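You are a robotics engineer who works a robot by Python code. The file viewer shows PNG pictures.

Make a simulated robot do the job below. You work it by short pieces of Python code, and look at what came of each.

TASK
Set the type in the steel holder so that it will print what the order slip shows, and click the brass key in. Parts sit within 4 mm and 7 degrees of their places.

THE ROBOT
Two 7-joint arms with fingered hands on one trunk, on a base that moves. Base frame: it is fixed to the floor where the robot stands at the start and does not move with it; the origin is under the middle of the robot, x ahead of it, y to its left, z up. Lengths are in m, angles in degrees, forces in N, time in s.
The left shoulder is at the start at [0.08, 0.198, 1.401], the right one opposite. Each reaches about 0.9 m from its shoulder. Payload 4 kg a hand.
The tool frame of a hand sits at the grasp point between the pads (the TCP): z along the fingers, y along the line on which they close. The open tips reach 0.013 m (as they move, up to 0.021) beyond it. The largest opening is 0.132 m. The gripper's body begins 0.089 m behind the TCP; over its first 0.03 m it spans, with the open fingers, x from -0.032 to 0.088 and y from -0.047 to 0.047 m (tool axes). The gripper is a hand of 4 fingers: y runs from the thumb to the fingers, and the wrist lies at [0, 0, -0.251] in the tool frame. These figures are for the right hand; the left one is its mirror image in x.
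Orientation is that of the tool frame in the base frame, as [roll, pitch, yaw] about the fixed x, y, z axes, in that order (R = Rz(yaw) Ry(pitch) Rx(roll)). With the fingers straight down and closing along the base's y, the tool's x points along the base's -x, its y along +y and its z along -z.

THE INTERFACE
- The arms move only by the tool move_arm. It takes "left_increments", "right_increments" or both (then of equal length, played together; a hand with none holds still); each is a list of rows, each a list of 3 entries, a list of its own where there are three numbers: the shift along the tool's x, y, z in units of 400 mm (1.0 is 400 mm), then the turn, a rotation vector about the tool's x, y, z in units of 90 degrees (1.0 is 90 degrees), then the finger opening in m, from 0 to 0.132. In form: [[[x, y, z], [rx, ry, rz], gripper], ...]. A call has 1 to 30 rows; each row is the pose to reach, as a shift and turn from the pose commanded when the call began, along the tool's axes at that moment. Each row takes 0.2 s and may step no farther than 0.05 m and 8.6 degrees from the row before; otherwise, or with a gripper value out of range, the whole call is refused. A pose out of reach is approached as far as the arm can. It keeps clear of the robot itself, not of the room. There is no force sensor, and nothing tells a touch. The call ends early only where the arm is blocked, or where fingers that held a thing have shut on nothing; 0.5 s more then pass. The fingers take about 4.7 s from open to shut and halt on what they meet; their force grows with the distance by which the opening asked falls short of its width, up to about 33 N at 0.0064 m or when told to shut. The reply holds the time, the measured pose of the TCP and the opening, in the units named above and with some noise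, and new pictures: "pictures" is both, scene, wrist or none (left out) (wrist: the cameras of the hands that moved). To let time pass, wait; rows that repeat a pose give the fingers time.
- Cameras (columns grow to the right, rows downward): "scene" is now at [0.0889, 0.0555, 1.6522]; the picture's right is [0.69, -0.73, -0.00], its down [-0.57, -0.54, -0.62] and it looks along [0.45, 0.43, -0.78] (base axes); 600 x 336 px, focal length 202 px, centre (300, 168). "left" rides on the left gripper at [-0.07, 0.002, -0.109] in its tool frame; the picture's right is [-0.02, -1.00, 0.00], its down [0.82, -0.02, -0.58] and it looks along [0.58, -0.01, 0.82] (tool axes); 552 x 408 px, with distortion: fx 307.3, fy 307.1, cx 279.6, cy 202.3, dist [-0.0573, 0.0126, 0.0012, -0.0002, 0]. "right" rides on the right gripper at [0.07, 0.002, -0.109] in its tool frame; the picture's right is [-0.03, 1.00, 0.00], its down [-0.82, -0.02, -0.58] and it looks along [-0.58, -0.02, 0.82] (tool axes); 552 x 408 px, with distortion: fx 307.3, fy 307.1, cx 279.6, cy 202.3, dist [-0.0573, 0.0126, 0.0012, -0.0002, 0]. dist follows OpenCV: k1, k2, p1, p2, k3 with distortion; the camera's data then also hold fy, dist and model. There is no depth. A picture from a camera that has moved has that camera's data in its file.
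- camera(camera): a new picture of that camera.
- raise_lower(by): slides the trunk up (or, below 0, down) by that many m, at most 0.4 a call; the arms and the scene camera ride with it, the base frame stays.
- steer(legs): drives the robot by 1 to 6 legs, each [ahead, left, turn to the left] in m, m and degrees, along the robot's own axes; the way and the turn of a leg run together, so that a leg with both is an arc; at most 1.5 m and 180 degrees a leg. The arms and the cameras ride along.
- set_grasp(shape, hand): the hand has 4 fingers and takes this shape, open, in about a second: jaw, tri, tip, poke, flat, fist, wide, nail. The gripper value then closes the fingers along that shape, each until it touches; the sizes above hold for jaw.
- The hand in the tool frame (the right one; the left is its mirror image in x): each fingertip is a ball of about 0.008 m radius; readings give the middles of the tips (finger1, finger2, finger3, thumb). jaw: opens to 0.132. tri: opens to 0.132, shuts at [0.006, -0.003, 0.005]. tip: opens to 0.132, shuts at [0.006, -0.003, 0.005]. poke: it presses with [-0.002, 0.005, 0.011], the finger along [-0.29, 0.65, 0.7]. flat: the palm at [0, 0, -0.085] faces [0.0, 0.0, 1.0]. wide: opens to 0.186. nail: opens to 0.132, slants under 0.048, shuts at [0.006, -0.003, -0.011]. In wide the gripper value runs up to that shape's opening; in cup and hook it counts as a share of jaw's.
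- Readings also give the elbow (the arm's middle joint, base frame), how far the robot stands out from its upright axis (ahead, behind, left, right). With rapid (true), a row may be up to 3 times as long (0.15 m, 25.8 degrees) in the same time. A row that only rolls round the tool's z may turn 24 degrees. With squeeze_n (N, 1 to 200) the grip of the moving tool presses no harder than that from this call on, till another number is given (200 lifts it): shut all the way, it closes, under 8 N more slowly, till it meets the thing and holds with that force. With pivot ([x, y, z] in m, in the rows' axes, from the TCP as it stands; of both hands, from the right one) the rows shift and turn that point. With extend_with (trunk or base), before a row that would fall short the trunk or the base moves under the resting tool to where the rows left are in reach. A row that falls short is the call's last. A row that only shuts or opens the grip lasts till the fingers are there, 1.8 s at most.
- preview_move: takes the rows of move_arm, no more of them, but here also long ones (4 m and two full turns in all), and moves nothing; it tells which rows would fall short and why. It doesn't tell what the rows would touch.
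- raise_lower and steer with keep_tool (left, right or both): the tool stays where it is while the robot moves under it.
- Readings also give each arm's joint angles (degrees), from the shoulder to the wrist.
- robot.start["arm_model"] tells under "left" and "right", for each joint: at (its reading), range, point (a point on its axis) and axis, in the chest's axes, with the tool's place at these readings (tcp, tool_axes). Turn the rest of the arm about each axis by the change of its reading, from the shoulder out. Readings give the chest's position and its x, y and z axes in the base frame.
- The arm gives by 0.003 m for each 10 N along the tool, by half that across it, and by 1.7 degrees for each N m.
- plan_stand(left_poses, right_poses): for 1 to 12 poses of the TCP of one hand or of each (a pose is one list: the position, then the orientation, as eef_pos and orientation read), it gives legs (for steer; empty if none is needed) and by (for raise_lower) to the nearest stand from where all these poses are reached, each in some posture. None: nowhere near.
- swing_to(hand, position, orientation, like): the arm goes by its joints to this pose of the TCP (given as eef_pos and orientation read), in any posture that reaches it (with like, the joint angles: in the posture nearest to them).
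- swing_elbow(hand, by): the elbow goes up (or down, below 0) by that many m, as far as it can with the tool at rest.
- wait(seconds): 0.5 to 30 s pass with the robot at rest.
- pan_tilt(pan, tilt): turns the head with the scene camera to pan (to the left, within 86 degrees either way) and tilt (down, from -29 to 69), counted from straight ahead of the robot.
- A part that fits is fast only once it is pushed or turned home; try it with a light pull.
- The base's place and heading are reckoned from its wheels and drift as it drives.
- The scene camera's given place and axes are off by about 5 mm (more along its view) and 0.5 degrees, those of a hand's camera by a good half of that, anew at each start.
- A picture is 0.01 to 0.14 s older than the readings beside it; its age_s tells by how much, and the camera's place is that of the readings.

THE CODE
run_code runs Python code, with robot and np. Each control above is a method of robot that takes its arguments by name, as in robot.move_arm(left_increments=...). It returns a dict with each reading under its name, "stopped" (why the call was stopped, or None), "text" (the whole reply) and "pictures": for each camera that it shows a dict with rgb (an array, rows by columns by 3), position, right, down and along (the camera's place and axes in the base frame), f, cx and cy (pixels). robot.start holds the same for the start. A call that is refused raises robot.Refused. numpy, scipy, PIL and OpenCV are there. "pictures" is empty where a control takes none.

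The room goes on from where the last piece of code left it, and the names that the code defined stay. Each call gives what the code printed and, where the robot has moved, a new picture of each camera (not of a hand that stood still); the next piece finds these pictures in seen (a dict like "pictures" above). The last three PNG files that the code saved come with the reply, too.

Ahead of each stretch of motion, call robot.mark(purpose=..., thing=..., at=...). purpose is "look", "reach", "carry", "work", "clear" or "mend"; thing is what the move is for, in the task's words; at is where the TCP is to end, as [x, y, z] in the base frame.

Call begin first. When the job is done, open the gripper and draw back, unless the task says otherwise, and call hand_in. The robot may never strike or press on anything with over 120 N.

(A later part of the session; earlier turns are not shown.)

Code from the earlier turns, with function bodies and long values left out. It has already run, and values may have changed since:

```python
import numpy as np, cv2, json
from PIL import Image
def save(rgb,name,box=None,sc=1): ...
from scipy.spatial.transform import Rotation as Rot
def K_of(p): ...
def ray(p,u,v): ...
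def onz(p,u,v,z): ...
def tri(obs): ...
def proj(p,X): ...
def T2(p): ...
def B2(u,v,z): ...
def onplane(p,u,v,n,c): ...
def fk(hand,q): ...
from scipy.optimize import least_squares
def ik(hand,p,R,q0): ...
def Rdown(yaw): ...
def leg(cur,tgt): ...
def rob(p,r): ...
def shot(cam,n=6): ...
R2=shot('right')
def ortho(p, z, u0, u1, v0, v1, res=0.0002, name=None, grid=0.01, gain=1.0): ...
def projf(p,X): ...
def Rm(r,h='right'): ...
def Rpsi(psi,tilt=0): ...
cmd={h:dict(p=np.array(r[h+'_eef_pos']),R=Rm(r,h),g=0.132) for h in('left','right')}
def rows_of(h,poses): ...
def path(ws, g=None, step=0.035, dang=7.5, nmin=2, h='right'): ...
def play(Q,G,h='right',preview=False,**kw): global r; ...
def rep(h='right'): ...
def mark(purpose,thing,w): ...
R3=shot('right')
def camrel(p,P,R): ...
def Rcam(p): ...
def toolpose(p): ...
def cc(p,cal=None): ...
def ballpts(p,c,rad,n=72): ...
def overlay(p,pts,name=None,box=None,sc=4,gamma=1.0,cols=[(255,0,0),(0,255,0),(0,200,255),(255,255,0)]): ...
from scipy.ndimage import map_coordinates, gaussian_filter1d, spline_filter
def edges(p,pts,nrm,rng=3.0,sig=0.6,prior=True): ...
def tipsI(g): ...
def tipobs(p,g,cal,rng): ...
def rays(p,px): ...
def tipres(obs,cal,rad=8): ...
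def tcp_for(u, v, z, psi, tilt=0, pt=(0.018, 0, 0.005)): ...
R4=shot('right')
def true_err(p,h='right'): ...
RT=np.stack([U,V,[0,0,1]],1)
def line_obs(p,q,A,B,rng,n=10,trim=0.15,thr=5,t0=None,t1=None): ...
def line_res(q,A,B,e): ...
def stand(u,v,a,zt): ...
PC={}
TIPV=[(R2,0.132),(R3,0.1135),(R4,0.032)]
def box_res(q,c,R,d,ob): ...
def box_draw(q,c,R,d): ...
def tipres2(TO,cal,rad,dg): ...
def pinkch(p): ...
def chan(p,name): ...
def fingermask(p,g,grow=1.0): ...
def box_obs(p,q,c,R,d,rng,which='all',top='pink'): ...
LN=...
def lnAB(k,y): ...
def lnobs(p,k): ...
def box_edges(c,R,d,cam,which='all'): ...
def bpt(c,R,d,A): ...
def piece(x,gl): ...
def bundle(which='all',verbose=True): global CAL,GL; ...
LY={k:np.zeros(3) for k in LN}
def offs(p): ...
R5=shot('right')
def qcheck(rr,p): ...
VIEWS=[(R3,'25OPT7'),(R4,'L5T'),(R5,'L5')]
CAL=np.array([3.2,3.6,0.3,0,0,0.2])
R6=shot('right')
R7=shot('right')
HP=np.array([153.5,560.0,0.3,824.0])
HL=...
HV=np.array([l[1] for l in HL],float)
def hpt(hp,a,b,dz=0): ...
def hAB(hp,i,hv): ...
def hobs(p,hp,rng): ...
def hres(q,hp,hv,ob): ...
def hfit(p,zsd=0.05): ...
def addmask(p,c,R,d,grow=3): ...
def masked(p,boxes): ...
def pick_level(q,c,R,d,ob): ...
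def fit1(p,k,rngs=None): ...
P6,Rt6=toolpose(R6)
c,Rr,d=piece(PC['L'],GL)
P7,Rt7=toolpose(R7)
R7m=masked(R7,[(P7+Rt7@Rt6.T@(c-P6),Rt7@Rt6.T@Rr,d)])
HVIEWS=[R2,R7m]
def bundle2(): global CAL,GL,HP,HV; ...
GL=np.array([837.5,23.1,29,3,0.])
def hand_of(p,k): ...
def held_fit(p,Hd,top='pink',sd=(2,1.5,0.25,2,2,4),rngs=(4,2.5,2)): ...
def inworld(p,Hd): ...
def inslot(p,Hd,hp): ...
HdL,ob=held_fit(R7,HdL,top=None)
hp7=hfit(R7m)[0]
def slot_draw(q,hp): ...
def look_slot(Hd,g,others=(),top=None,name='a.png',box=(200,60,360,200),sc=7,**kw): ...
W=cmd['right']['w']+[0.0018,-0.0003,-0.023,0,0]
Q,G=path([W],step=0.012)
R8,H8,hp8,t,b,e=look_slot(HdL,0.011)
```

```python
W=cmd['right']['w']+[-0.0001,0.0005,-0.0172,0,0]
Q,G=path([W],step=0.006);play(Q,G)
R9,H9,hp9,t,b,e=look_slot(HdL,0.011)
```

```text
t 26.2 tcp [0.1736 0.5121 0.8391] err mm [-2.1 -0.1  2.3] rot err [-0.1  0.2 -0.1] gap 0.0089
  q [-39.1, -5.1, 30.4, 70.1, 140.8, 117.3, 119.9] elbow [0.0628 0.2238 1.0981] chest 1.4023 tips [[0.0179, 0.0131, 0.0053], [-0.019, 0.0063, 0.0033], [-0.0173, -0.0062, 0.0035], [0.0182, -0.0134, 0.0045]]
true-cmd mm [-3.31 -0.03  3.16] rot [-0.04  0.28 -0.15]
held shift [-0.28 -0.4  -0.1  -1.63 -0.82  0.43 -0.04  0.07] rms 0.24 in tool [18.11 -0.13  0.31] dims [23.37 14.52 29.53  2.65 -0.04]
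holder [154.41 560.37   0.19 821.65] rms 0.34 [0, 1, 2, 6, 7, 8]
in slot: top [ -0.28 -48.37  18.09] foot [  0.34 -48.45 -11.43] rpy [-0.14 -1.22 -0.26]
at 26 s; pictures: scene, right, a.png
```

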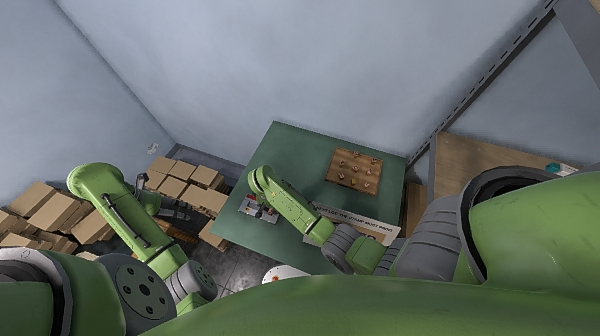

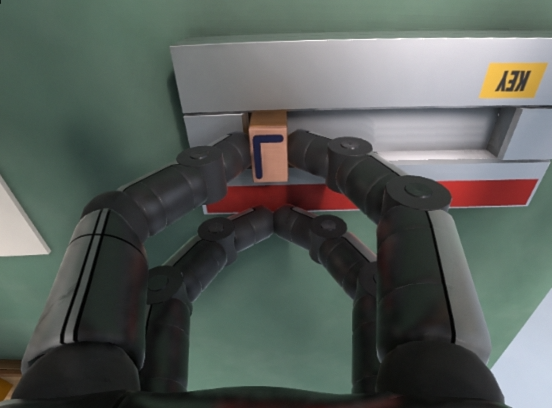

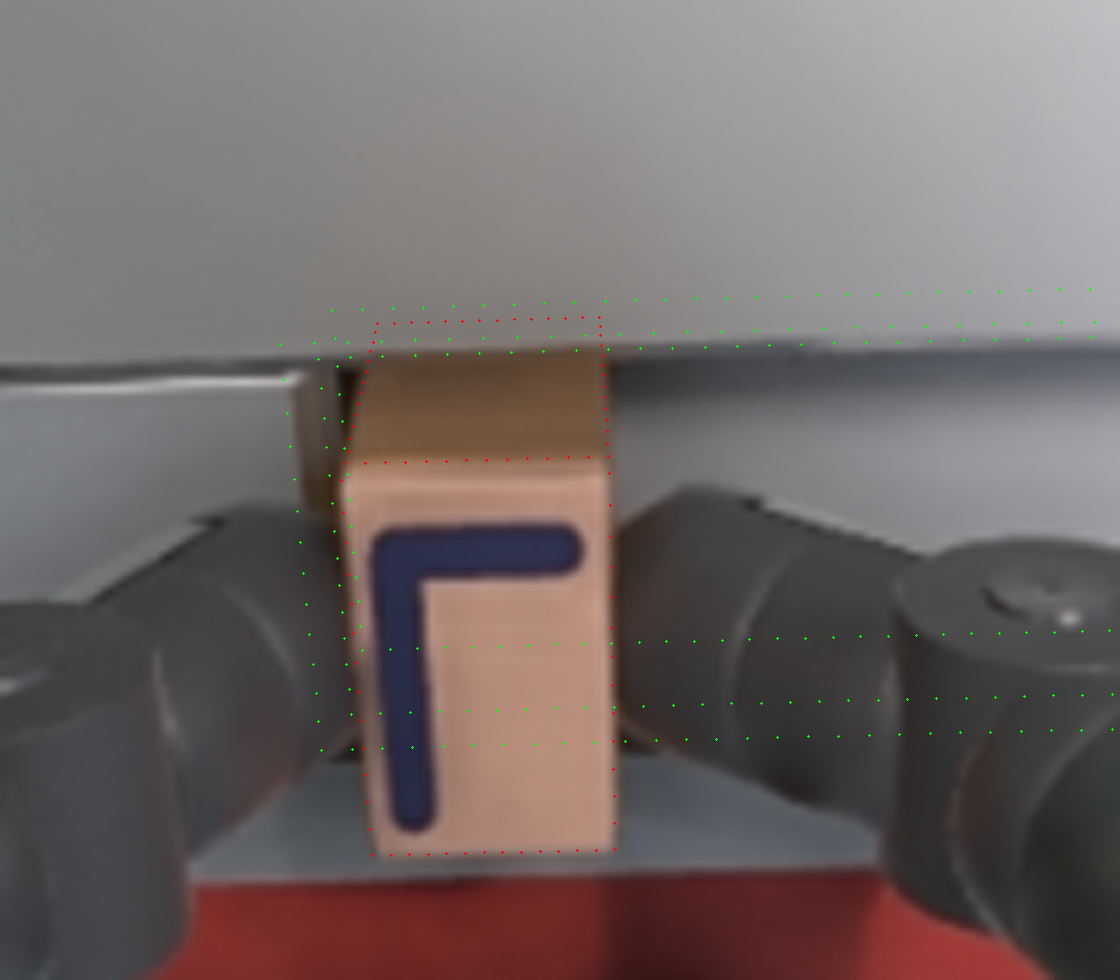

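```python
W=cmd['right']['w']+[0.0003,-0.0016,-0.0003,0,0]
Q,G=path([W],step=0.006);play(Q,G)
R9,H9,hp9,t,b,e=look_slot(HdL,0.011)
```

```text
t 27.1 tcp [0.1731 0.5094 0.8392] err mm [-2.9 -1.2  2.7] rot err [-0.1  0.1  0.1] gap 0.0092
  q [-38.8, -5.5, 30.5, 70.4, 140.8, 117.3, 119.7] elbow [0.0641 0.224  1.0962] chest 1.4023 tips [[0.0179, 0.0131, 0.0053], [-0.019, 0.0063, 0.0033], [-0.018, -0.0048, 0.0024], [0.0177, -0.0122, 0.0046]]
true-cmd mm [-1.71 -1.36  3.23] rot [-0.06  0.22 -0.02]
held shift [-0.34 -0.03 -0.02 -2.81 -3.29 -0.2   0.01  0.02] rms 0.19 in tool [18.05  0.24  0.39] dims [23.31 14.57 29.53  2.65 -0.04]
holder [155.71 561.63   0.09 821.66] rms 0.28 [0, 3, 7, 8, 9, 10]
in slot: top [  0.44 -52.16  17.75] foot [  2.37 -51.62 -11.71] rpy [ 1.04 -3.75  0.25]
at 27 s; pictures: scene, a.png
```

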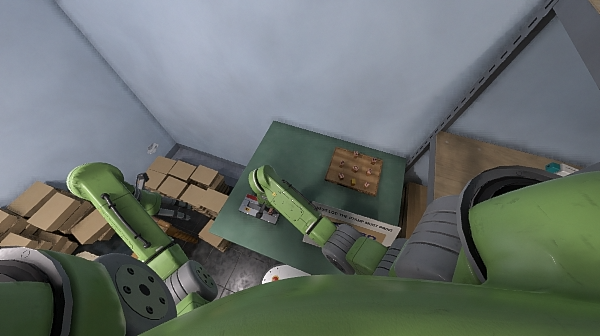

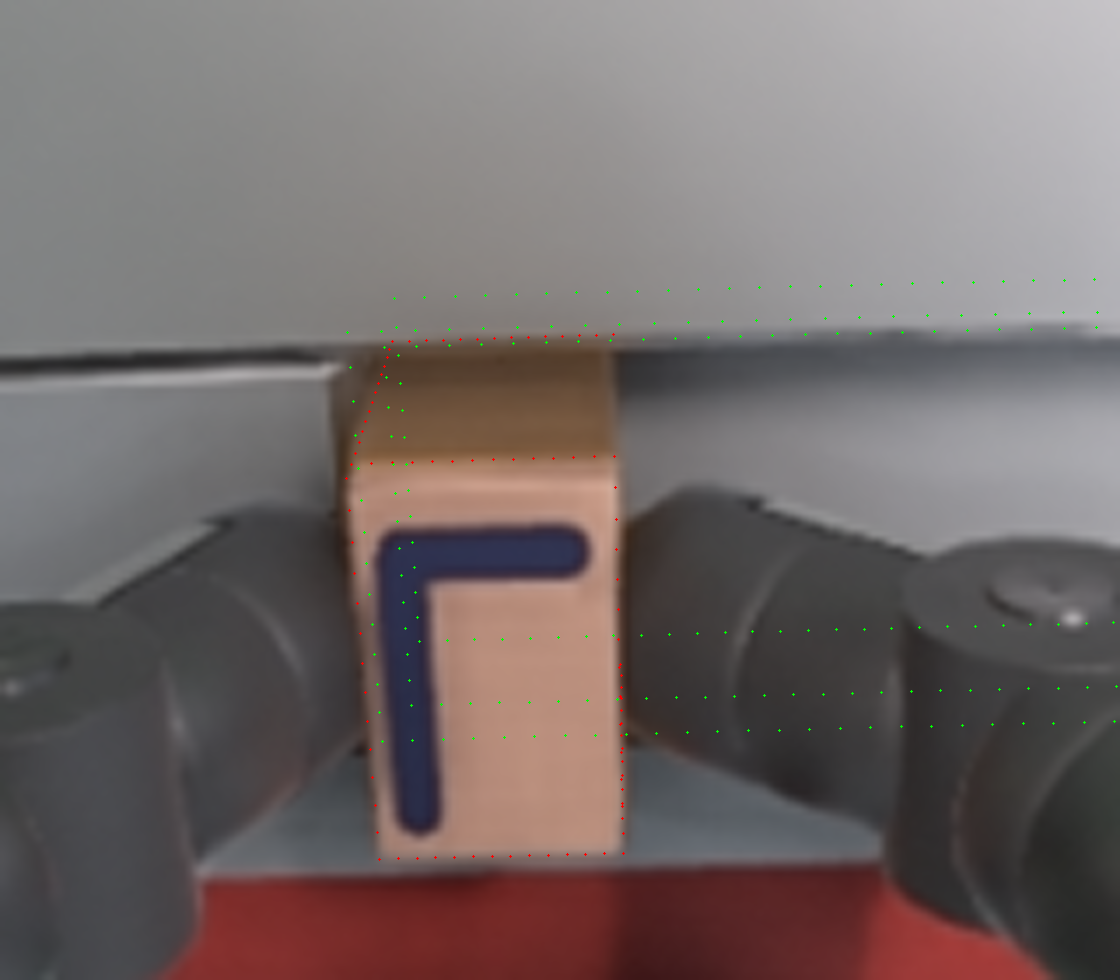

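```python
w=cmd['right']['w']
mark('clear','type L',w+[0,0,0.04,0,0])
play([w],[0.036])
R10=shot('right');true_err(R10);fingermask(R10,0.036)
save(R10['rgb'],'a.png',(160,20,552,240),3)
```

```text
t 28.4 tcp [0.173  0.5093 0.8389] err mm [-3.  -1.3  2.4] rot err [-0.1  0.1 -0.1] gap 0.0345
  q [-38.9, -5.5, 30.5, 70.4, 140.8, 117.2, 119.7] elbow [0.0641 0.224  1.0962] chest 1.4023 tips [[0.018, 0.0263, 0.0061], [-0.0177, 0.0258, 0.0058], [-0.0175, -0.0255, 0.0053], [0.018, -0.0258, 0.0044]]
true-cmd mm [-1.74 -1.43  2.89] rot [-0.05  0.17 -0.04]
at 28 s; pictures: scene, right, a.png
```

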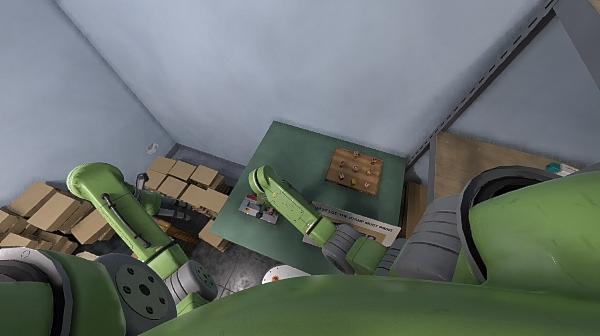

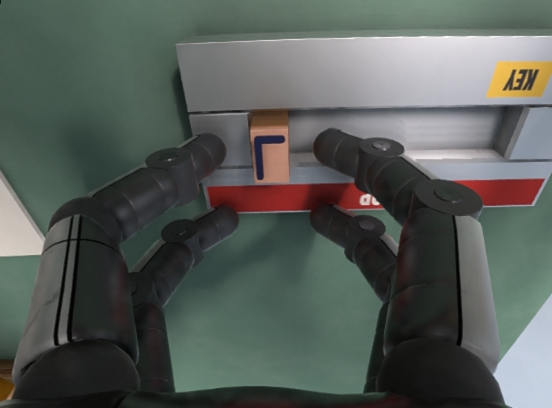

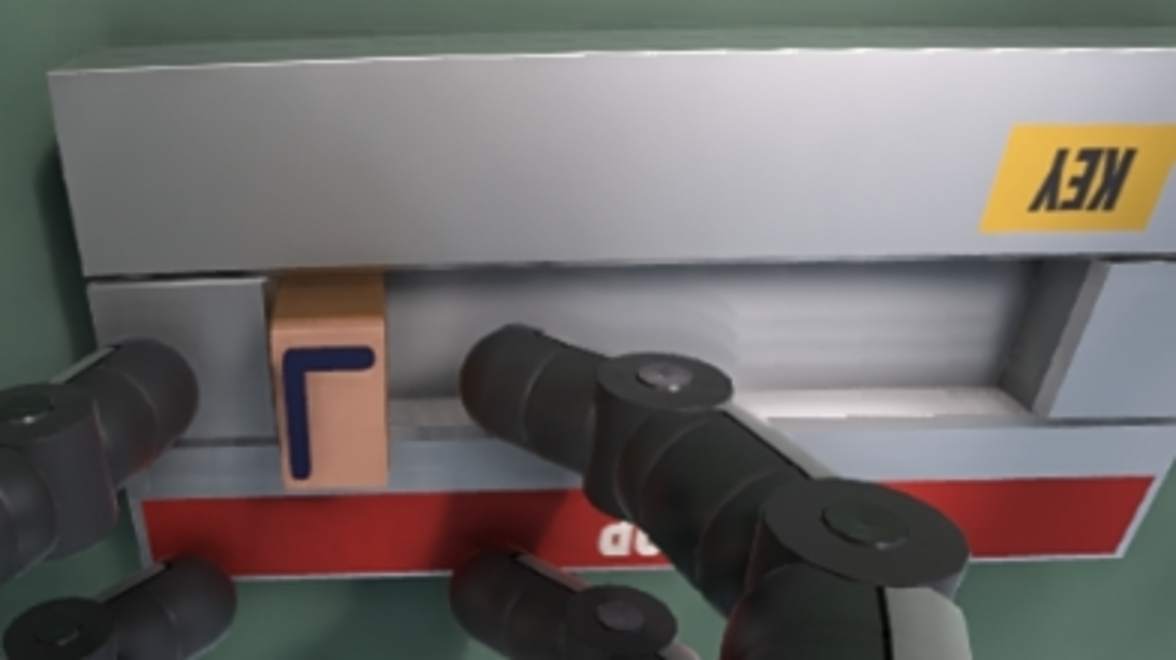

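```python
SET={'L':np.array([0.,-50.8,0,14.3])}
def setbox(k,hp=None):
    hp=HP if hp is None else hp;x=SET[k];hc,hR=stand(*hp)
    return hc+hR@np.array([x[0],x[1],ZS])/1000,hR@Rot.from_euler('z',x[2],degrees=True).as_matrix(),np.array([GL[1],x[3],GL[2],GL[3],0])/1000
ZS=17.6
R10m=masked(R10,[setbox('L')])
for p in(R7m,R8,R9,R10m):print(hfit(p,3)[::2])
w=cmd['right']['w'];OF=np.array([-0.0015,-0.0008,0.001,0,0])
W=tcp_for(0.4834,0.2268,0.862,-18)-OF
mark('reach','type O',tcp_for(0.4834,0.2268,0.832,-18))
Q,G=path([w+[0,0,0.02,0,0],w+[0.004,0,0.042,0,0],[0.39,0.455,0.91,-8,0],W+[-0.008,0.02,0.015,0,0],W],g=0.040,step=0.035)
play(Q,G)
R11=shot('right');true_err(R11);fingermask(R11,0.04)
save(R11['rgb'],'a.png',None,2)
ortho(cc(R11),0.837,0.39,0.59,0.11,0.34,res=0.00022,name='b.png',grid=0.01);
```

```text
(array([155.1791, 560.2243,   0.0665, 821.6114]), np.float64(0.11571981236990754))
(array([154.9055, 559.9216,   0.1174, 821.7268]), np.float64(0.19220855800111694))
(array([155.4537, 560.3672,   0.1332, 823.3761]), np.float64(0.16004675777459665))
(array([155.5072, 560.5104,   0.1163, 823.3115]), np.float64(0.24214333994038514))
t 32.3 tcp [0.5013 0.2196 0.8685] err mm [-0.7 -2.4  2.5] rot err [-0.2  0.3 -0.2] gap 0.039
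  q [20.5, 10.7, 28.8, 55.4, 141.2, 116.7, 78.4] elbow [0.1968 0.1674 1.1301] chest 1.4013 tips [[0.0175, 0.0284, 0.0059], [-0.0181, 0.0279, 0.0044], [-0.018, -0.0275, 0.0055], [0.018, -0.0277, 0.0059]]
true-cmd mm [-2.39 -2.78  0.44] rot [-0.04  0.46 -0.31]
at 32 s; pictures: scene, right, a.png, b.png
```

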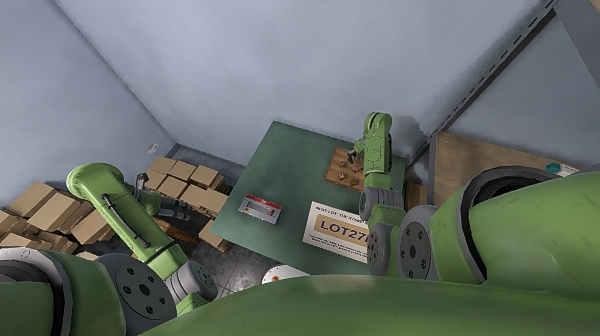

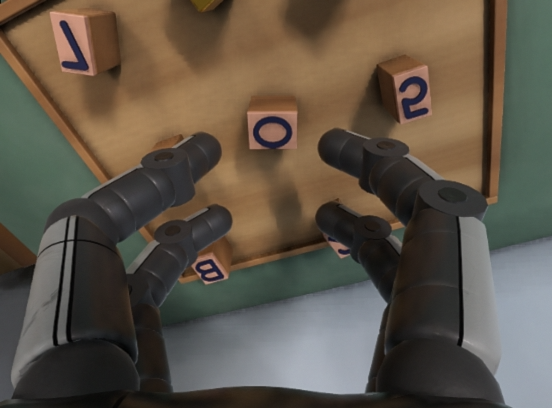

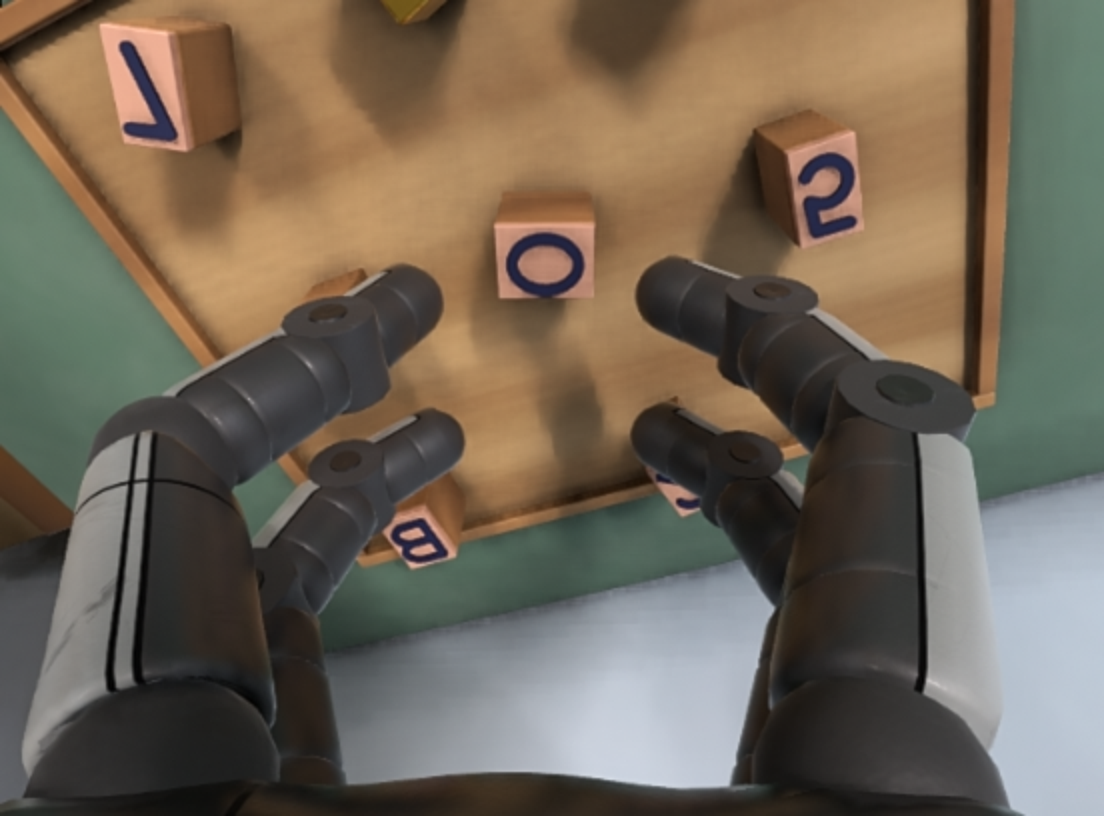

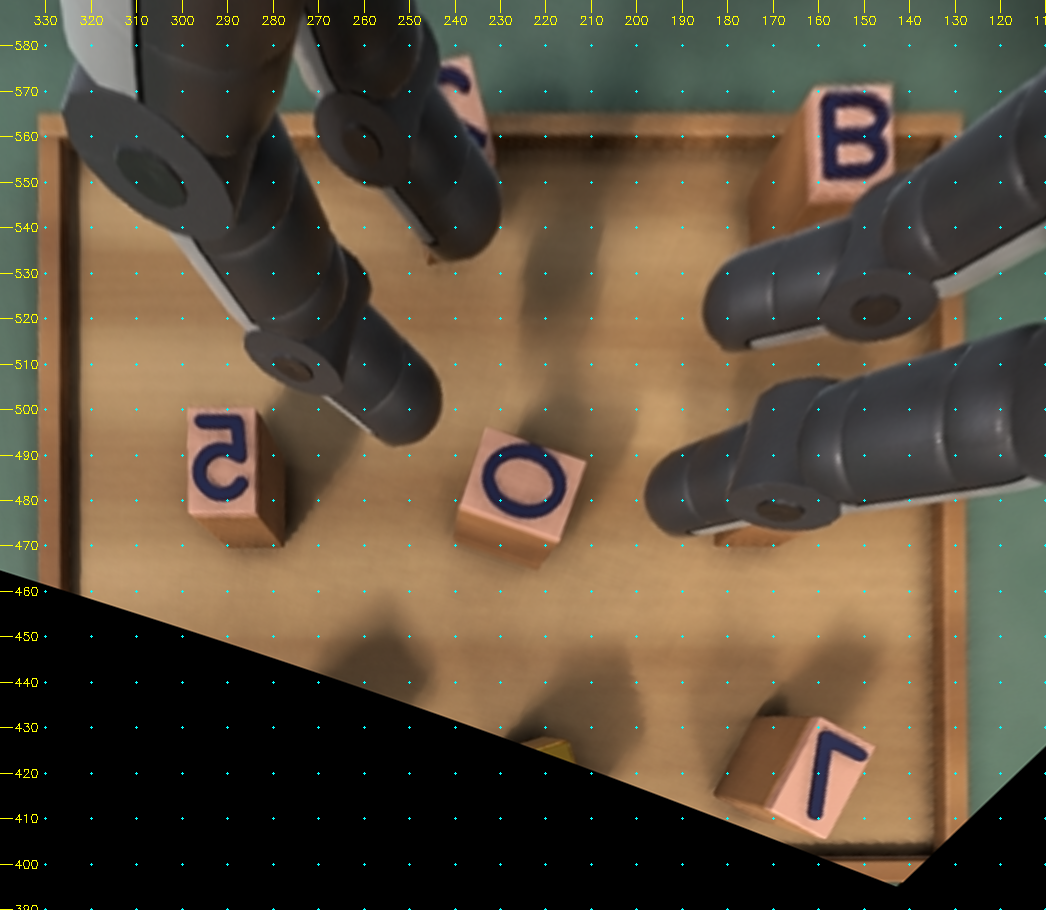

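```python
PC['B']=np.array([559.5,153,181,17.3])
for k in 'O57B':print(k,fit1(R11,k)[0].round(2))
VIEWS=[(R3,'5OT7'),(R4,'L5T'),(R5,'L5'),(R11,'O57')];HVIEWS=[R2,R7m,R8,R10m];TIPV.append((R11,0.040))
keep={k:v.copy() for k,v in PC.items()}
for i in range(2):bundle2()
for k in PC:print(k,PC[k].round(2))
x=fit1(R11,'O')[0];print(x)
for p in(R7m,R8,R9,R10m):print(hfit(p,3)[::2])
overlay(R10m,[np.vstack([e for i,e in hfit(R10m,3)[1]])],'a.png',(160,20,552,240),3);
```

```text
O [483.32 225.18  71.07  18.9 ]
5 [488.77 291.61   0.01  14.19]
7 [420.1  161.29 -22.61   7.81]
B [559.48 152.3  181.97  17.36]
cal [ 3.12  3.52 -0.4  -0.06  0.21  0.24] gl [837.02  23.4   29.11   2.11  -0.01] rad [8.29] dg [-0.4  0.2  0.4 -0.1  0.3  0.   0.2  0.1] rms [0.58, 0.12, 0.25, 0.15] 
HP [154.77 560.4    0.09 822.07] [-39.6   23.79  39.61  83.35 -83.26  85.22 -85.25 -16.56 -30.47  39.19
  63.15] 
dv [-0.1  0.6  0.   0.2 -0.5 -0.3 -0.1 -0.1  0.2  0.4  1.5  0.1  1.1 -0.5
  0.  -0.3  0.2  0.3 -0.   0.5  0.2 -0.6 -0.1 -1.3]
cal [ 3.1   3.58 -0.63 -0.03  0.27  0.24] gl [836.84  23.4   28.92   2.55  -0.07] rad [8.32] dg [-0.5 -0.   0.8 -0.1  0.5  0.   0.3  0.1] rms [0.36, 0.09, 0.25, 0.15] 
HP [154.72 560.26   0.1  822.34] [-39.57  23.74  39.54  83.21 -83.14  85.1  -85.16 -16.55 -30.44  39.16
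  63.08] 
dv [-0.1  0.4  0.   0.2 -0.7 -0.5 -0.2 -0.4  0.   0.1  0.8  0.4  1.3 -0.3
 -0.  -0.1  0.1  0.2  0.1  0.4  0.2 -0.5 -0.2 -1.4]
L [534.94 313.91  82.33  14.29]
2 [566.05 243.19  14.35  15.7 ]
5 [489.06 292.71   0.37  14.74]
O [483.61 226.    71.34  19.08]
P [489.7  162.22  -0.4   17.63]
T [421.62 278.19  36.65  16.51]
K [415.3 221.   15.   14. ]
7 [420.17 162.07 -27.61   8.28]
B [559.5 153.  181.   17.3]
[483.3681 225.1894  71.0879  18.9318]
(array([154.8604, 560.1441,   0.0415, 822.064 ]), np.float64(0.12157676147695397))
(array([154.6096, 559.8327,   0.1066, 822.1761]), np.float64(0.14951138724142363))
(array([155.1579, 560.2778,   0.1042, 823.7488]), np.float64(0.12269191410283237))
(array([155.2088, 560.4336,   0.1089, 823.7366]), np.float64(0.14604109200597637))
at 32 s; pictures: a.png
```

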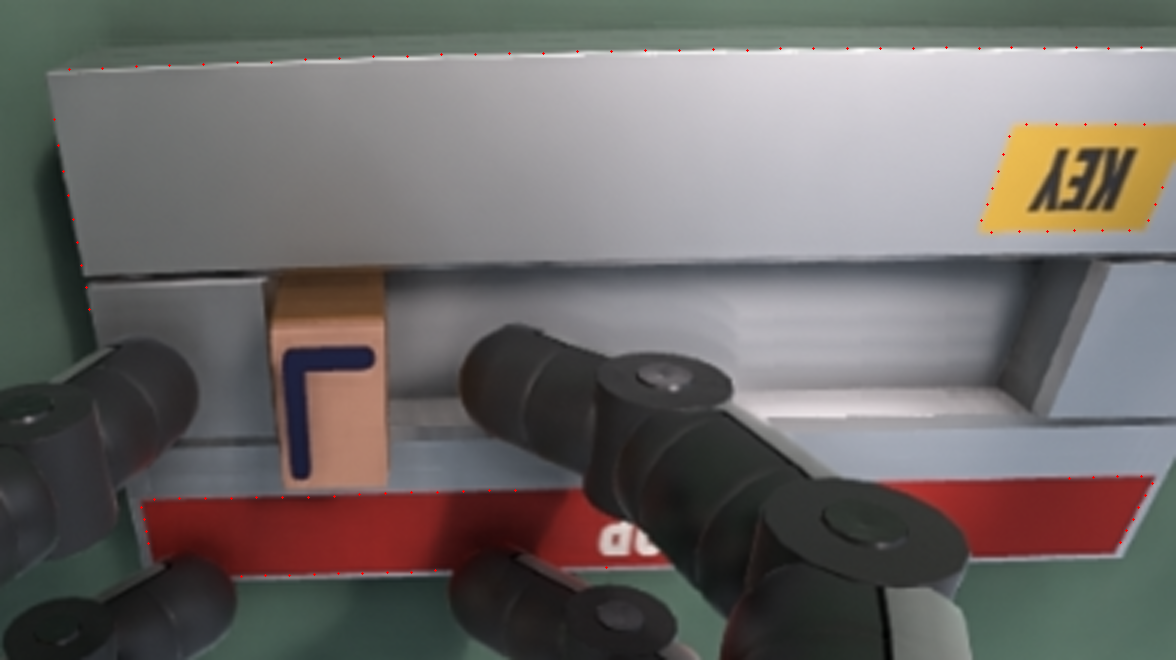

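```python
def fit1(p,k,rngs=None,wsd=0.5):
    rngs=(7,4,2.5,2) if p['position'][2]<1.0 else (3,2,1.5,1.2)
    q=cc(p);x=PC[k].copy()
    for i,rng in enumerate(rngs):
        ob=pick_level(q,*piece(x,GL),box_obs(p,q,*piece(x,GL),rng,which=('top',) if i<2 else 'all'))
        x=least_squares(lambda y:np.r_[box_res(q,*piece(y,GL),ob)/0.4,np.repeat((y-PC[k])/[9,9,6,0.3 if i==0 else 3*wsd],9)],x,loss='soft_l1').x
    return x,pick_level(q,*piece(x,GL),box_obs(p,q,*piece(x,GL),rngs[-1]))
PC['7']=np.array([419.5,159.7,-29,14.]);print(fit1(R11,'7')[0],fit1(R3,'7')[0]);PC['7']=fit1(R11,'7')[0]
def descend(p,x,psi,g=0.035,depth=5.2,tilt=0,ztop=None):
    of=offs(p);of[2]=0.5*of[2]+0.5*0.0015
    W=tcp_for(x[0]/1000,x[1]/1000,((ztop or GL[0])-depth)/1000,psi,tilt)-of
    Q,G=path([W],g=g,step=0.015);play(Q,G)
def look_piece(k,g,name='a.png'):
    p=shot('right');true_err(p);fingermask(p,g);x,ob=fit1(p,k);P,R=toolpose(p);c,Rr,d=piece(x,GL)
    Hd=dict(k=k,c=R.T@(c-P),R=R.T@Rr,d=d)
    print(k,x.round(2),'top in tool',(Hd['c']*1000).round(2),'long axis in tool',Hd['R'][:,0].round(3))
    overlay(p,[box_draw(cc(p),c,Rr,d)],name,(150,50,400,260),4,0.8,cols=[(0,255,0)]);return p,x,Hd
descend(R11,x,x[2]-90)
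R12,x,HdO=look_piece('O',0.035)
```

```text
[418.7292 158.9067 -28.2157  13.9583] [418.982  159.338  -28.0488  14.1033]
t 34.0 tcp [0.502  0.2214 0.8376] err mm [-0.8 -0.8  1.9] rot err [-0.   -0.24 -0.12] gap 0.0345
  q [20.3, 12.6, 23.9, 53.9, 144.8, 109.0, 84.0] elbow [0.1952 0.1668 1.1246] chest 1.4013 tips [[0.0183, 0.0261, 0.0065], [-0.0181, 0.0261, 0.0052], [-0.0184, -0.025, 0.0047], [0.0176, -0.0256, 0.0044]]
true-cmd mm [-1.23 -1.13  0.59] rot [-0.14 -0.09 -0.04]
O [484.48 226.64  71.16  19.34] top in tool [17.98 -0.29 -0.75] long axis in tool [0.006 1.    0.002]
at 34 s; pictures: scene, right, a.png
```

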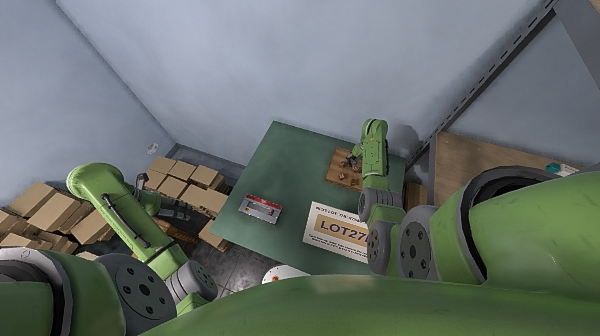

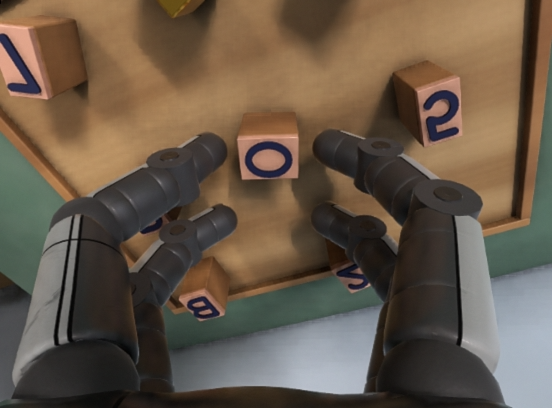

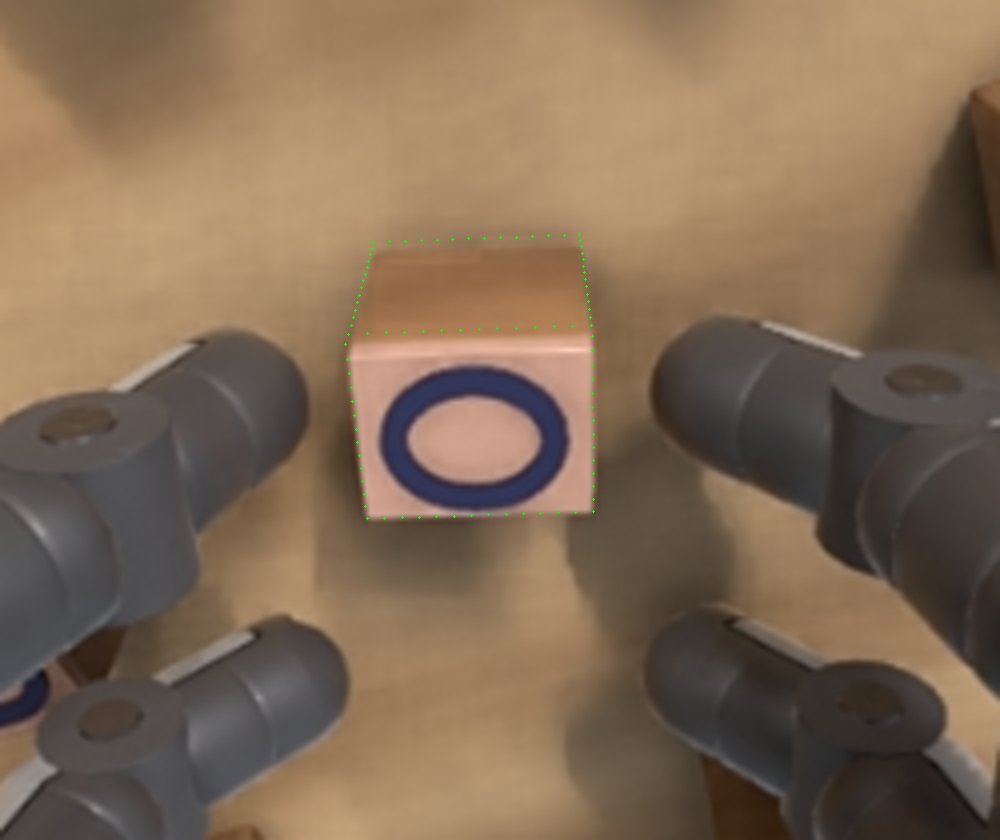

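```python
w=cmd['right']['w']
play([w],[0.016])
R13=shot('right');fingermask(R13,0.02)
HdO1,ob=held_fit(R13,HdO,top=None)
overlay(R13,[box_draw(cc(R13),*inworld(R13,HdO1))],'a.png',(200,80,340,220),7,0.8,cols=[(0,255,0)]);
```

```text
t 35.5 tcp [0.5019 0.2214 0.8379] err mm [-0.9 -0.7  2.2] rot err [-0.   -0.24 -0.12] gap 0.0169
  q [20.3, 12.5, 24.0, 53.9, 144.7, 109.1, 84.0] elbow [0.1952 0.1668 1.1246] chest 1.4013 tips [[0.0179, 0.0178, 0.0055], [-0.0186, 0.0054, 0.0006], [-0.0179, -0.007, 0.001], [0.0183, -0.0172, 0.005]]
held shift [-0.26  0.75  0.02  0.39  0.04  0.26 -0.09 -0.01] rms 0.34 in tool [17.72  0.46 -0.73] dims [23.39 19.25 28.92  2.55 -0.07]
at 36 s; pictures: scene, right, a.png
```

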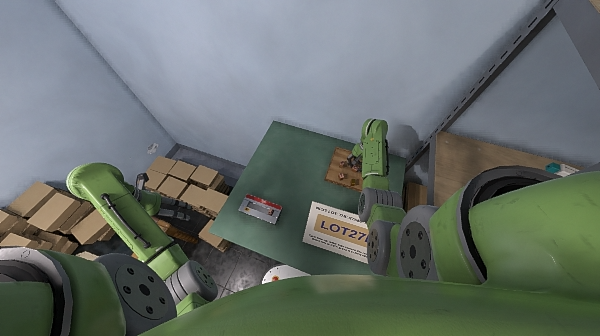

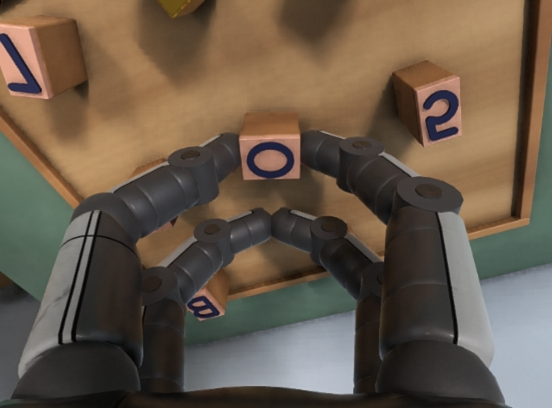

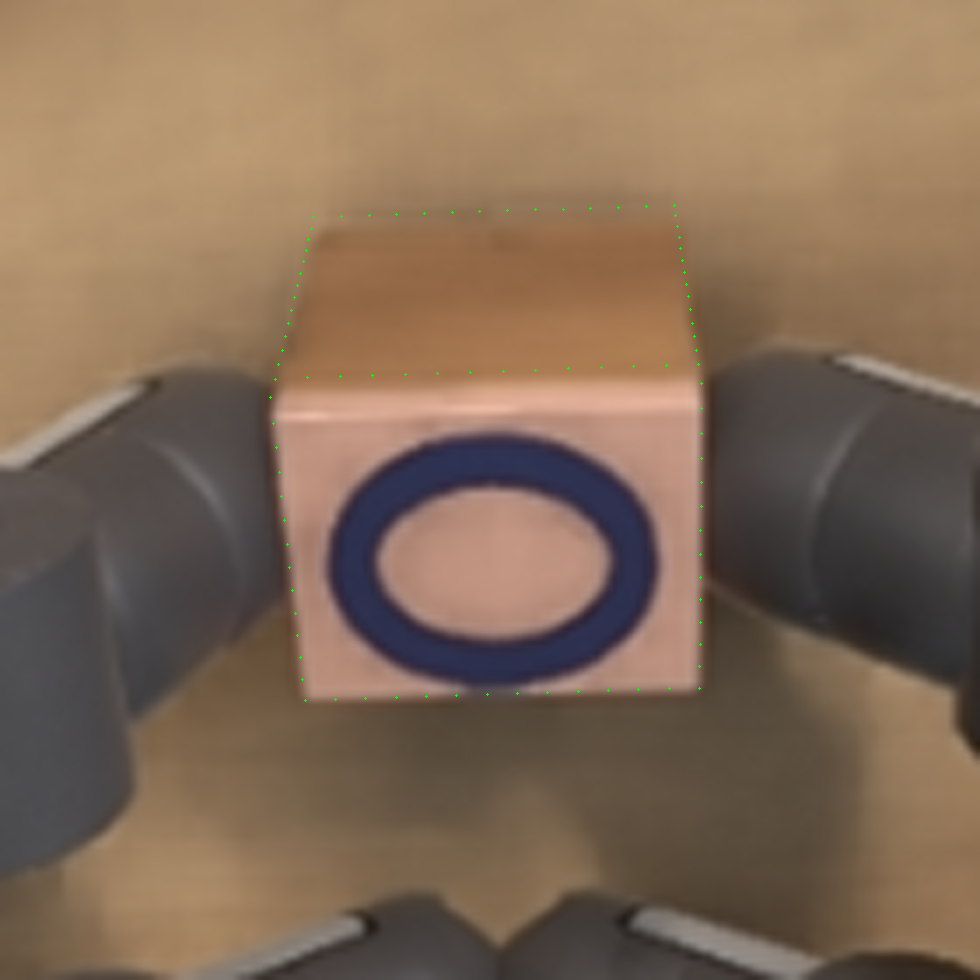

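```python
def chan(p,name):
    if name not in p:
        a=np.asarray(p['rgb'],float)
        c={'pink':lambda:a[...,2]-0.75*a[...,1]+0.12*a[...,0],'rg':lambda:a[...,0]-a[...,1],'bg':lambda:a[...,2]-0.85*a[...,1],'br':lambda:np.clip(200*a[...,2]/(a[...,1]+1),100,185)}[name]()
        p[name]={'rgb':np.stack([c]*3,-1)}
    if 'mask' in p:p[name]['mask']=p['mask']
    return p[name]
def box_obs(p,q,c,R,d,rng,which='all',top='pink'):
    out=[]
    for A,Bq,kind in box_edges(c,R,d,q['position'],which):
        src=p
        if kind=='top' and d[3]>0: src=chan(p,'br') if A[2]==1 else (chan(p,top) if top else p)
        e=line_obs(src,q,bpt(c,R,d,A)[0],bpt(c,R,d,Bq)[0],rng,thr=5 if kind=='top' else 8,n=12 if kind=='top' else 8,trim=0.08)
        if len(e)>2: out.append((A,Bq,e))
    return out
def pick_level(q,c,R,d,ob):return ob
def masked(p,boxes):
    q={k:v for k,v in p.items() if k not in('pink','rg','bg','br')};m=p['mask'].copy()
    for b in boxes:m|=addmask(p,*b)
    q['mask']=m;return q
GL[3]=3;VIEWS=[(R3,'5OT7'),(R4,'L5T'),(R5,'L5'),(R11,'O57'),(R12,'O5')]
for i in range(2):bundle2()
for k in PC:print(k,PC[k].round(2))
x=fit1(R12,'O')[0];print(x);P,R=toolpose(R12);c,Rr,d=piece(x,GL);HdO=dict(k='O',c=R.T@(c-P),R=R.T@Rr,d=d)
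HdO,ob=held_fit(R13,HdO,top=None)
overlay(R13,[box_draw(cc(R13),*inworld(R13,HdO))],'b.png',(200,80,340,220),7,0.8,cols=[(0,255,0)]);
OFH=np.array([-0.0022,-0.0013,0.0018,0,0])
def slot_tcp(Hd,vl,zfoot,psi=90,tilt=0,ul=0.1):
    foot=Hd['c']-Hd['R'][:,2]*Hd['d'][2]
    return tcp_for(*T2(hpt(HP,ul,vl,zfoot)),psi,tilt,pt=foot)
def carry(Hd,vl,name,tilt=0,zfoot=5,dv=6,dang=7,psi=90):
    w=cmd['right']['w'];W=slot_tcp(Hd,vl+dv,zfoot,psi,tilt)-OFH
    mark('carry',name,slot_tcp(Hd,vl,-12,psi,tilt))
    mid=[0.385,0.465,0.912,0.5*(w[3]+psi),tilt]
    Q,G=path([w+[0,0,0.02,0,0],w+[-0.002,0.002,0.046,0,0],mid,W+[0.004,0.001,0.03,0,0],W],step=0.03,dang=dang)
    play(Q,G)
carry(HdO,-33.8,'type O')
R14,HdO2,hp,t,b,e=look_slot(HdO,0.02,[setbox('L')],box=(190,20,350,200),sc=6)
```

```text
cal [ 3.38  3.53 -0.53 -0.03  0.16  0.21] gl [836.63  23.41  28.75   2.79  -0.11] rad [8.34] dg [-0.5 -0.   0.8 -0.1  0.6  0.   0.4  0.1] rms [0.31, 0.11, 0.26, 0.15] 
HP [154.76 560.31   0.12 822.2 ] [-39.61  23.79  39.63  83.34 -83.25  85.18 -85.25 -16.56 -30.48  39.17
  63.12] 
dv [-0.2  0.6 -0.2  0.3 -0.7 -0.5  0.  -0.2  0.1  0.2  1.2  0.2 -1.  -0.1
  0.2  1.  -0.5 -0.1 -0.2  0.1  0.3  0.1  0.4  0.2 -0.4 -0.1 -1.4]
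cal [ 3.4   3.52 -0.52 -0.03  0.15  0.21] gl [836.62  23.41  28.72   2.8   -0.11] rad [8.34] dg [-0.5 -0.   0.8 -0.1  0.6  0.   0.4  0.1] rms [0.31, 0.11, 0.26, 0.15] 
HP [154.77 560.32   0.12 822.17] [-39.62  23.8   39.65  83.37 -83.28  85.2  -85.27 -16.57 -30.48  39.17
  63.13] 
dv [-0.2  0.6 -0.2  0.3 -0.7 -0.5  0.  -0.2  0.1  0.2  1.2  0.2 -1.  -0.1
  0.2  1.  -0.5 -0.1 -0.2  0.1  0.3  0.1  0.4  0.2 -0.4 -0.1 -1.4]
L [535.19 314.21  82.44  14.34]
2 [566.05 243.19  14.35  15.7 ]
5 [489.18 292.86   0.28  14.83]
O [484.1  226.25  70.97  18.35]
P [489.7  162.22  -0.4   17.63]
T [421.74 278.35  36.37  16.56]
K [415.3 221.   15.   14. ]
7 [418.94 159.87 -28.14  13.96]
B [559.5 153.  181.   17.3]
[485.0383 226.4176  70.8319  18.3223]
held shift [-0.13  0.74 -0.05 -0.06  0.76 -0.11  0.18  0.03] rms 0.29 in tool [17.25  0.42 -0.57] dims [23.43 18.5  28.72  2.8  -0.11]
t 41.2 tcp [0.1551 0.5511 0.8545] err mm [-2.4 -0.7  1. ] rot err [ 0.1 -0.2  0. ] gap 0.0173
  q [-43.3, -1.4, 35.1, 61.8, 140.9, 116.9, 34.5] elbow [0.0692 0.2529 1.1137] chest 1.4019 tips [[0.0186, 0.0182, 0.0064], [-0.0178, 0.0112, 0.0023], [-0.0179, -0.0123, 0.0036], [0.018, -0.0184, 0.0046]]
true-cmd mm [-2.23 -0.17  1.89] rot [ 0.02 -0.16  0.19]
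held shift [ 0.15 -0.17  0.05 -1.19  2.79  0.04  0.18 -0.06] rms 0.27 in tool [17.4   0.25 -0.53] dims [23.37 18.68 28.72  2.8  -0.11]
holder [155.45 562.87   0.15 822.23] rms 0.29 [0, 1, 2, 3, 5, 7, 10]
in slot: top [ -0.55 -28.71  33.64] foot [ -1.11 -30.68   5.  ] rpy [  3.93  -1.09 179.7 ]
at 41 s; pictures: scene, right, b.png, a.png
```

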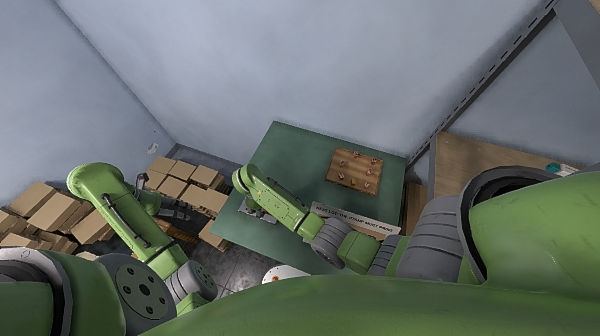

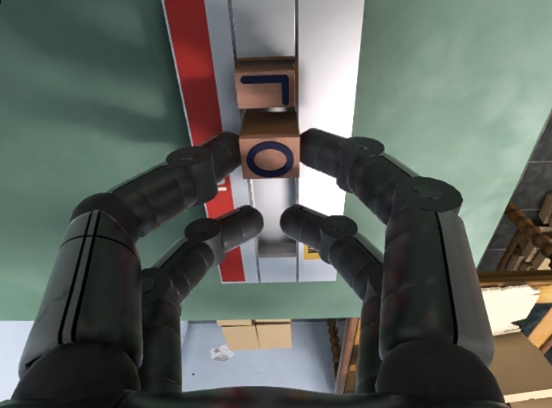

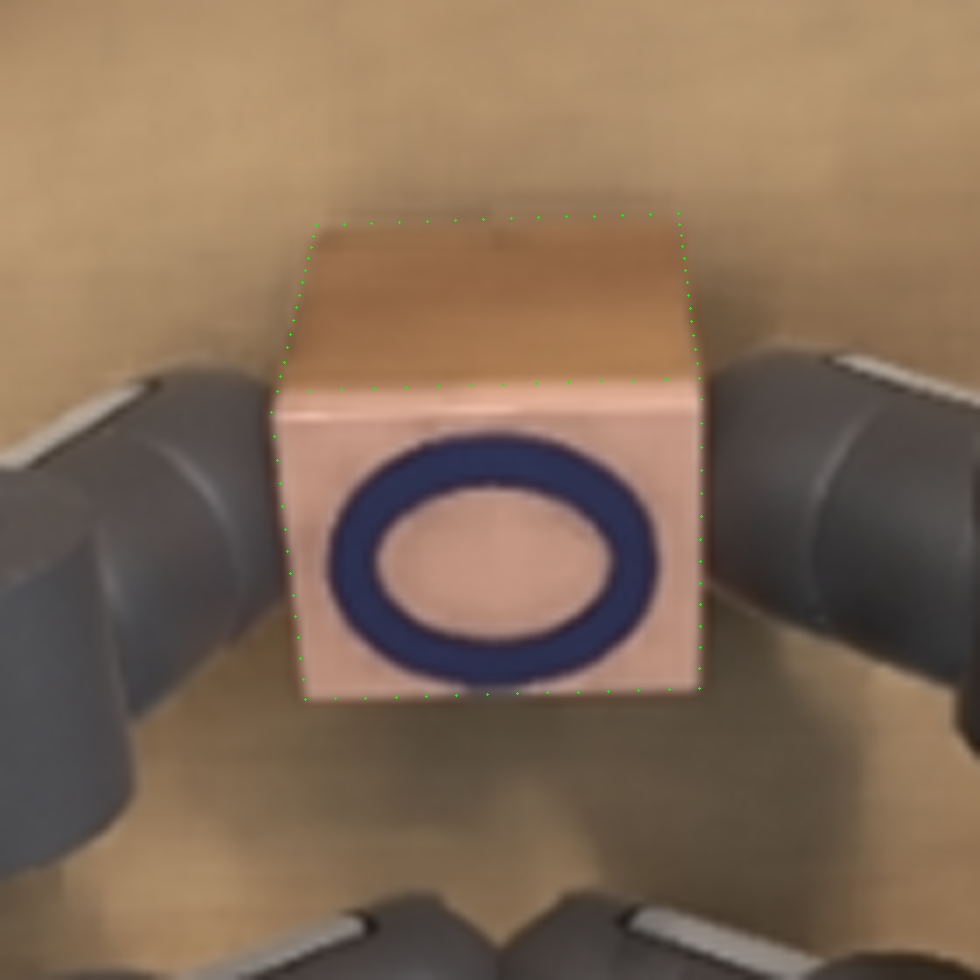

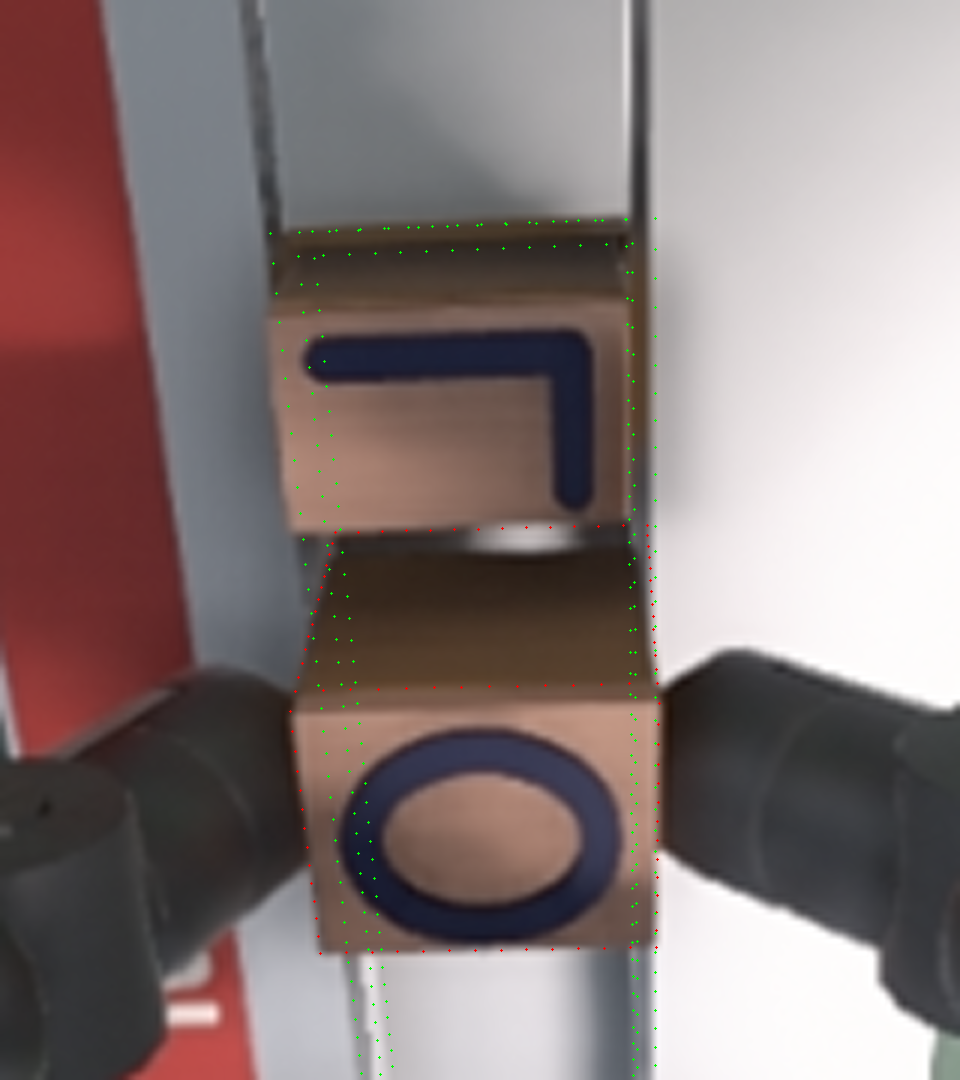

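```python
def prof(p,hp,z,ul,v0,v1,du=1.5):
    vs=np.arange(v0,v1,0.05);hc,hR=stand(*hp);o=0
    for u_ in np.linspace(ul-du,ul+du,7):
        X=hc+np.stack([0*vs+u_,vs,0*vs+z],1)@hR.T/1000;px=projf(cc(p),X)
        o=o+np.stack([map_coordinates(p['rgb'][...,c],[px[:,1],px[:,0]],order=3) for c in range(3)],1)/7
    return vs,o
def slot_ortho(p,hp,z,name,v0=-66,v1=10,res=0.07,gamma=0.8,uh=20):
    hc,hR=stand(*hp);us=np.arange(uh,-uh,-res);vs=np.arange(v1,v0,-res);uu,vv=np.meshgrid(us,vs,indexing='ij')
    X=hc+np.stack([uu,vv,0*uu+z],-1).reshape(-1,3)@hR.T/1000;px=projf(cc(p) if 'raw' not in p else p,X).reshape(*uu.shape,2).astype(np.float32)
    im=cv2.remap((255*(np.asarray(p['rgb'],np.float32)/255)**gamma).astype(np.float32),px[...,0],px[...,1],cv2.INTER_CUBIC);im=np.clip(im,0,255).astype(np.uint8)
    for v in range(int(np.ceil(v0)),int(v1)):
        x=int(round((v1-v)/res))
        for u_ in(-10,10):
            y=int(round((uh-u_)/res));cv2.line(im,(x,y-(5 if v%5==0 else 1)),(x,y+(5 if v%5==0 else 1)),(0,255,255),1)
        if v%5==0:cv2.putText(im,str(v),(x-14,16),0,0.45,(255,255,0),1);cv2.line(im,(x,20),(x,34),(255,255,0),1)
    for u_ in range(-15,16):
        y=int(round((uh-u_)/res));cv2.line(im,(0,y),(12 if u_%5==0 else 5,y),(255,255,0),1)
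        if u_%5==0:cv2.putText(im,str(u_),(14,y+4),0,0.45,(255,255,0),1)
    if name:Image.fromarray(im).save(name)
    return im
hp10=hfit(R10m,3)[0];hp14=hfit(R14,2)[0];print(hp10,hp14)
def set_fit(p,k,hp,zsd=1.0,wsd=0.3,skip_near=False):
    q=cc(p);pp={'rgb':p['rgb']};hc,hR=stand(*hp);x0=np.r_[SET[k],ZS];x=x0.copy()
    def mk(x):return hc+hR@np.array([x[0],x[1],x[4]])/1000,hR@Rot.from_euler('z',x[2],degrees=True).as_matrix(),np.array([GL[1],x[3],GL[2],GL[3],0])/1000
    for rng in(4,2.5,2):
        ob=box_obs(pp,q,*mk(x),rng,which=('top',),top='rg')
        if skip_near:ob=[o for o in ob if o[0][2]==0]
        x=least_squares(lambda y:np.r_[box_res(q,*mk(y),ob)/0.5,np.repeat((y-x0)/[2,3,3,wsd,zsd]/3,9)],x,loss='soft_l1').x
    return x
print(set_fit(R10m,'L',hp10),set_fit(R14,'L',hp14))
H2,ob=held_fit(R14,HdO,top=None,sd=(1,1,0.25,0.7,0.5,2),rngs=(2,1.5,1.5));inslot(R14,H2,hp14)
Image.fromarray(np.vstack([slot_ortho(R10m,hp10,0,None),slot_ortho(R14,hp14,0,None)])).save('a.png')
Image.fromarray(np.vstack([slot_ortho(R10m,hp10,16,None),slot_ortho(R14,hp14,16,None)])).save('b.png')
```

```text
[155.2081 560.4756   0.1383 823.5728] [155.318  561.9794   0.1505 823.0197]
[ -1.3814 -50.6366   0.2534  14.0204  21.981 ] [  0.2373 -51.1835  -0.035   13.5966  20.2727]
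held shift [ 0.27 -0.15  0.05 -0.31 -0.59  0.3  -0.25  0.02] rms 0.3 in tool [17.52  0.27 -0.52] dims [23.45 18.25 28.72  2.8  -0.11]
in slot: top [ -0.43 -27.94  32.85] foot [ -0.54 -28.21   4.13] rpy [  0.55  -0.21 179.48]
at 41 s; pictures: a.png, b.png
```

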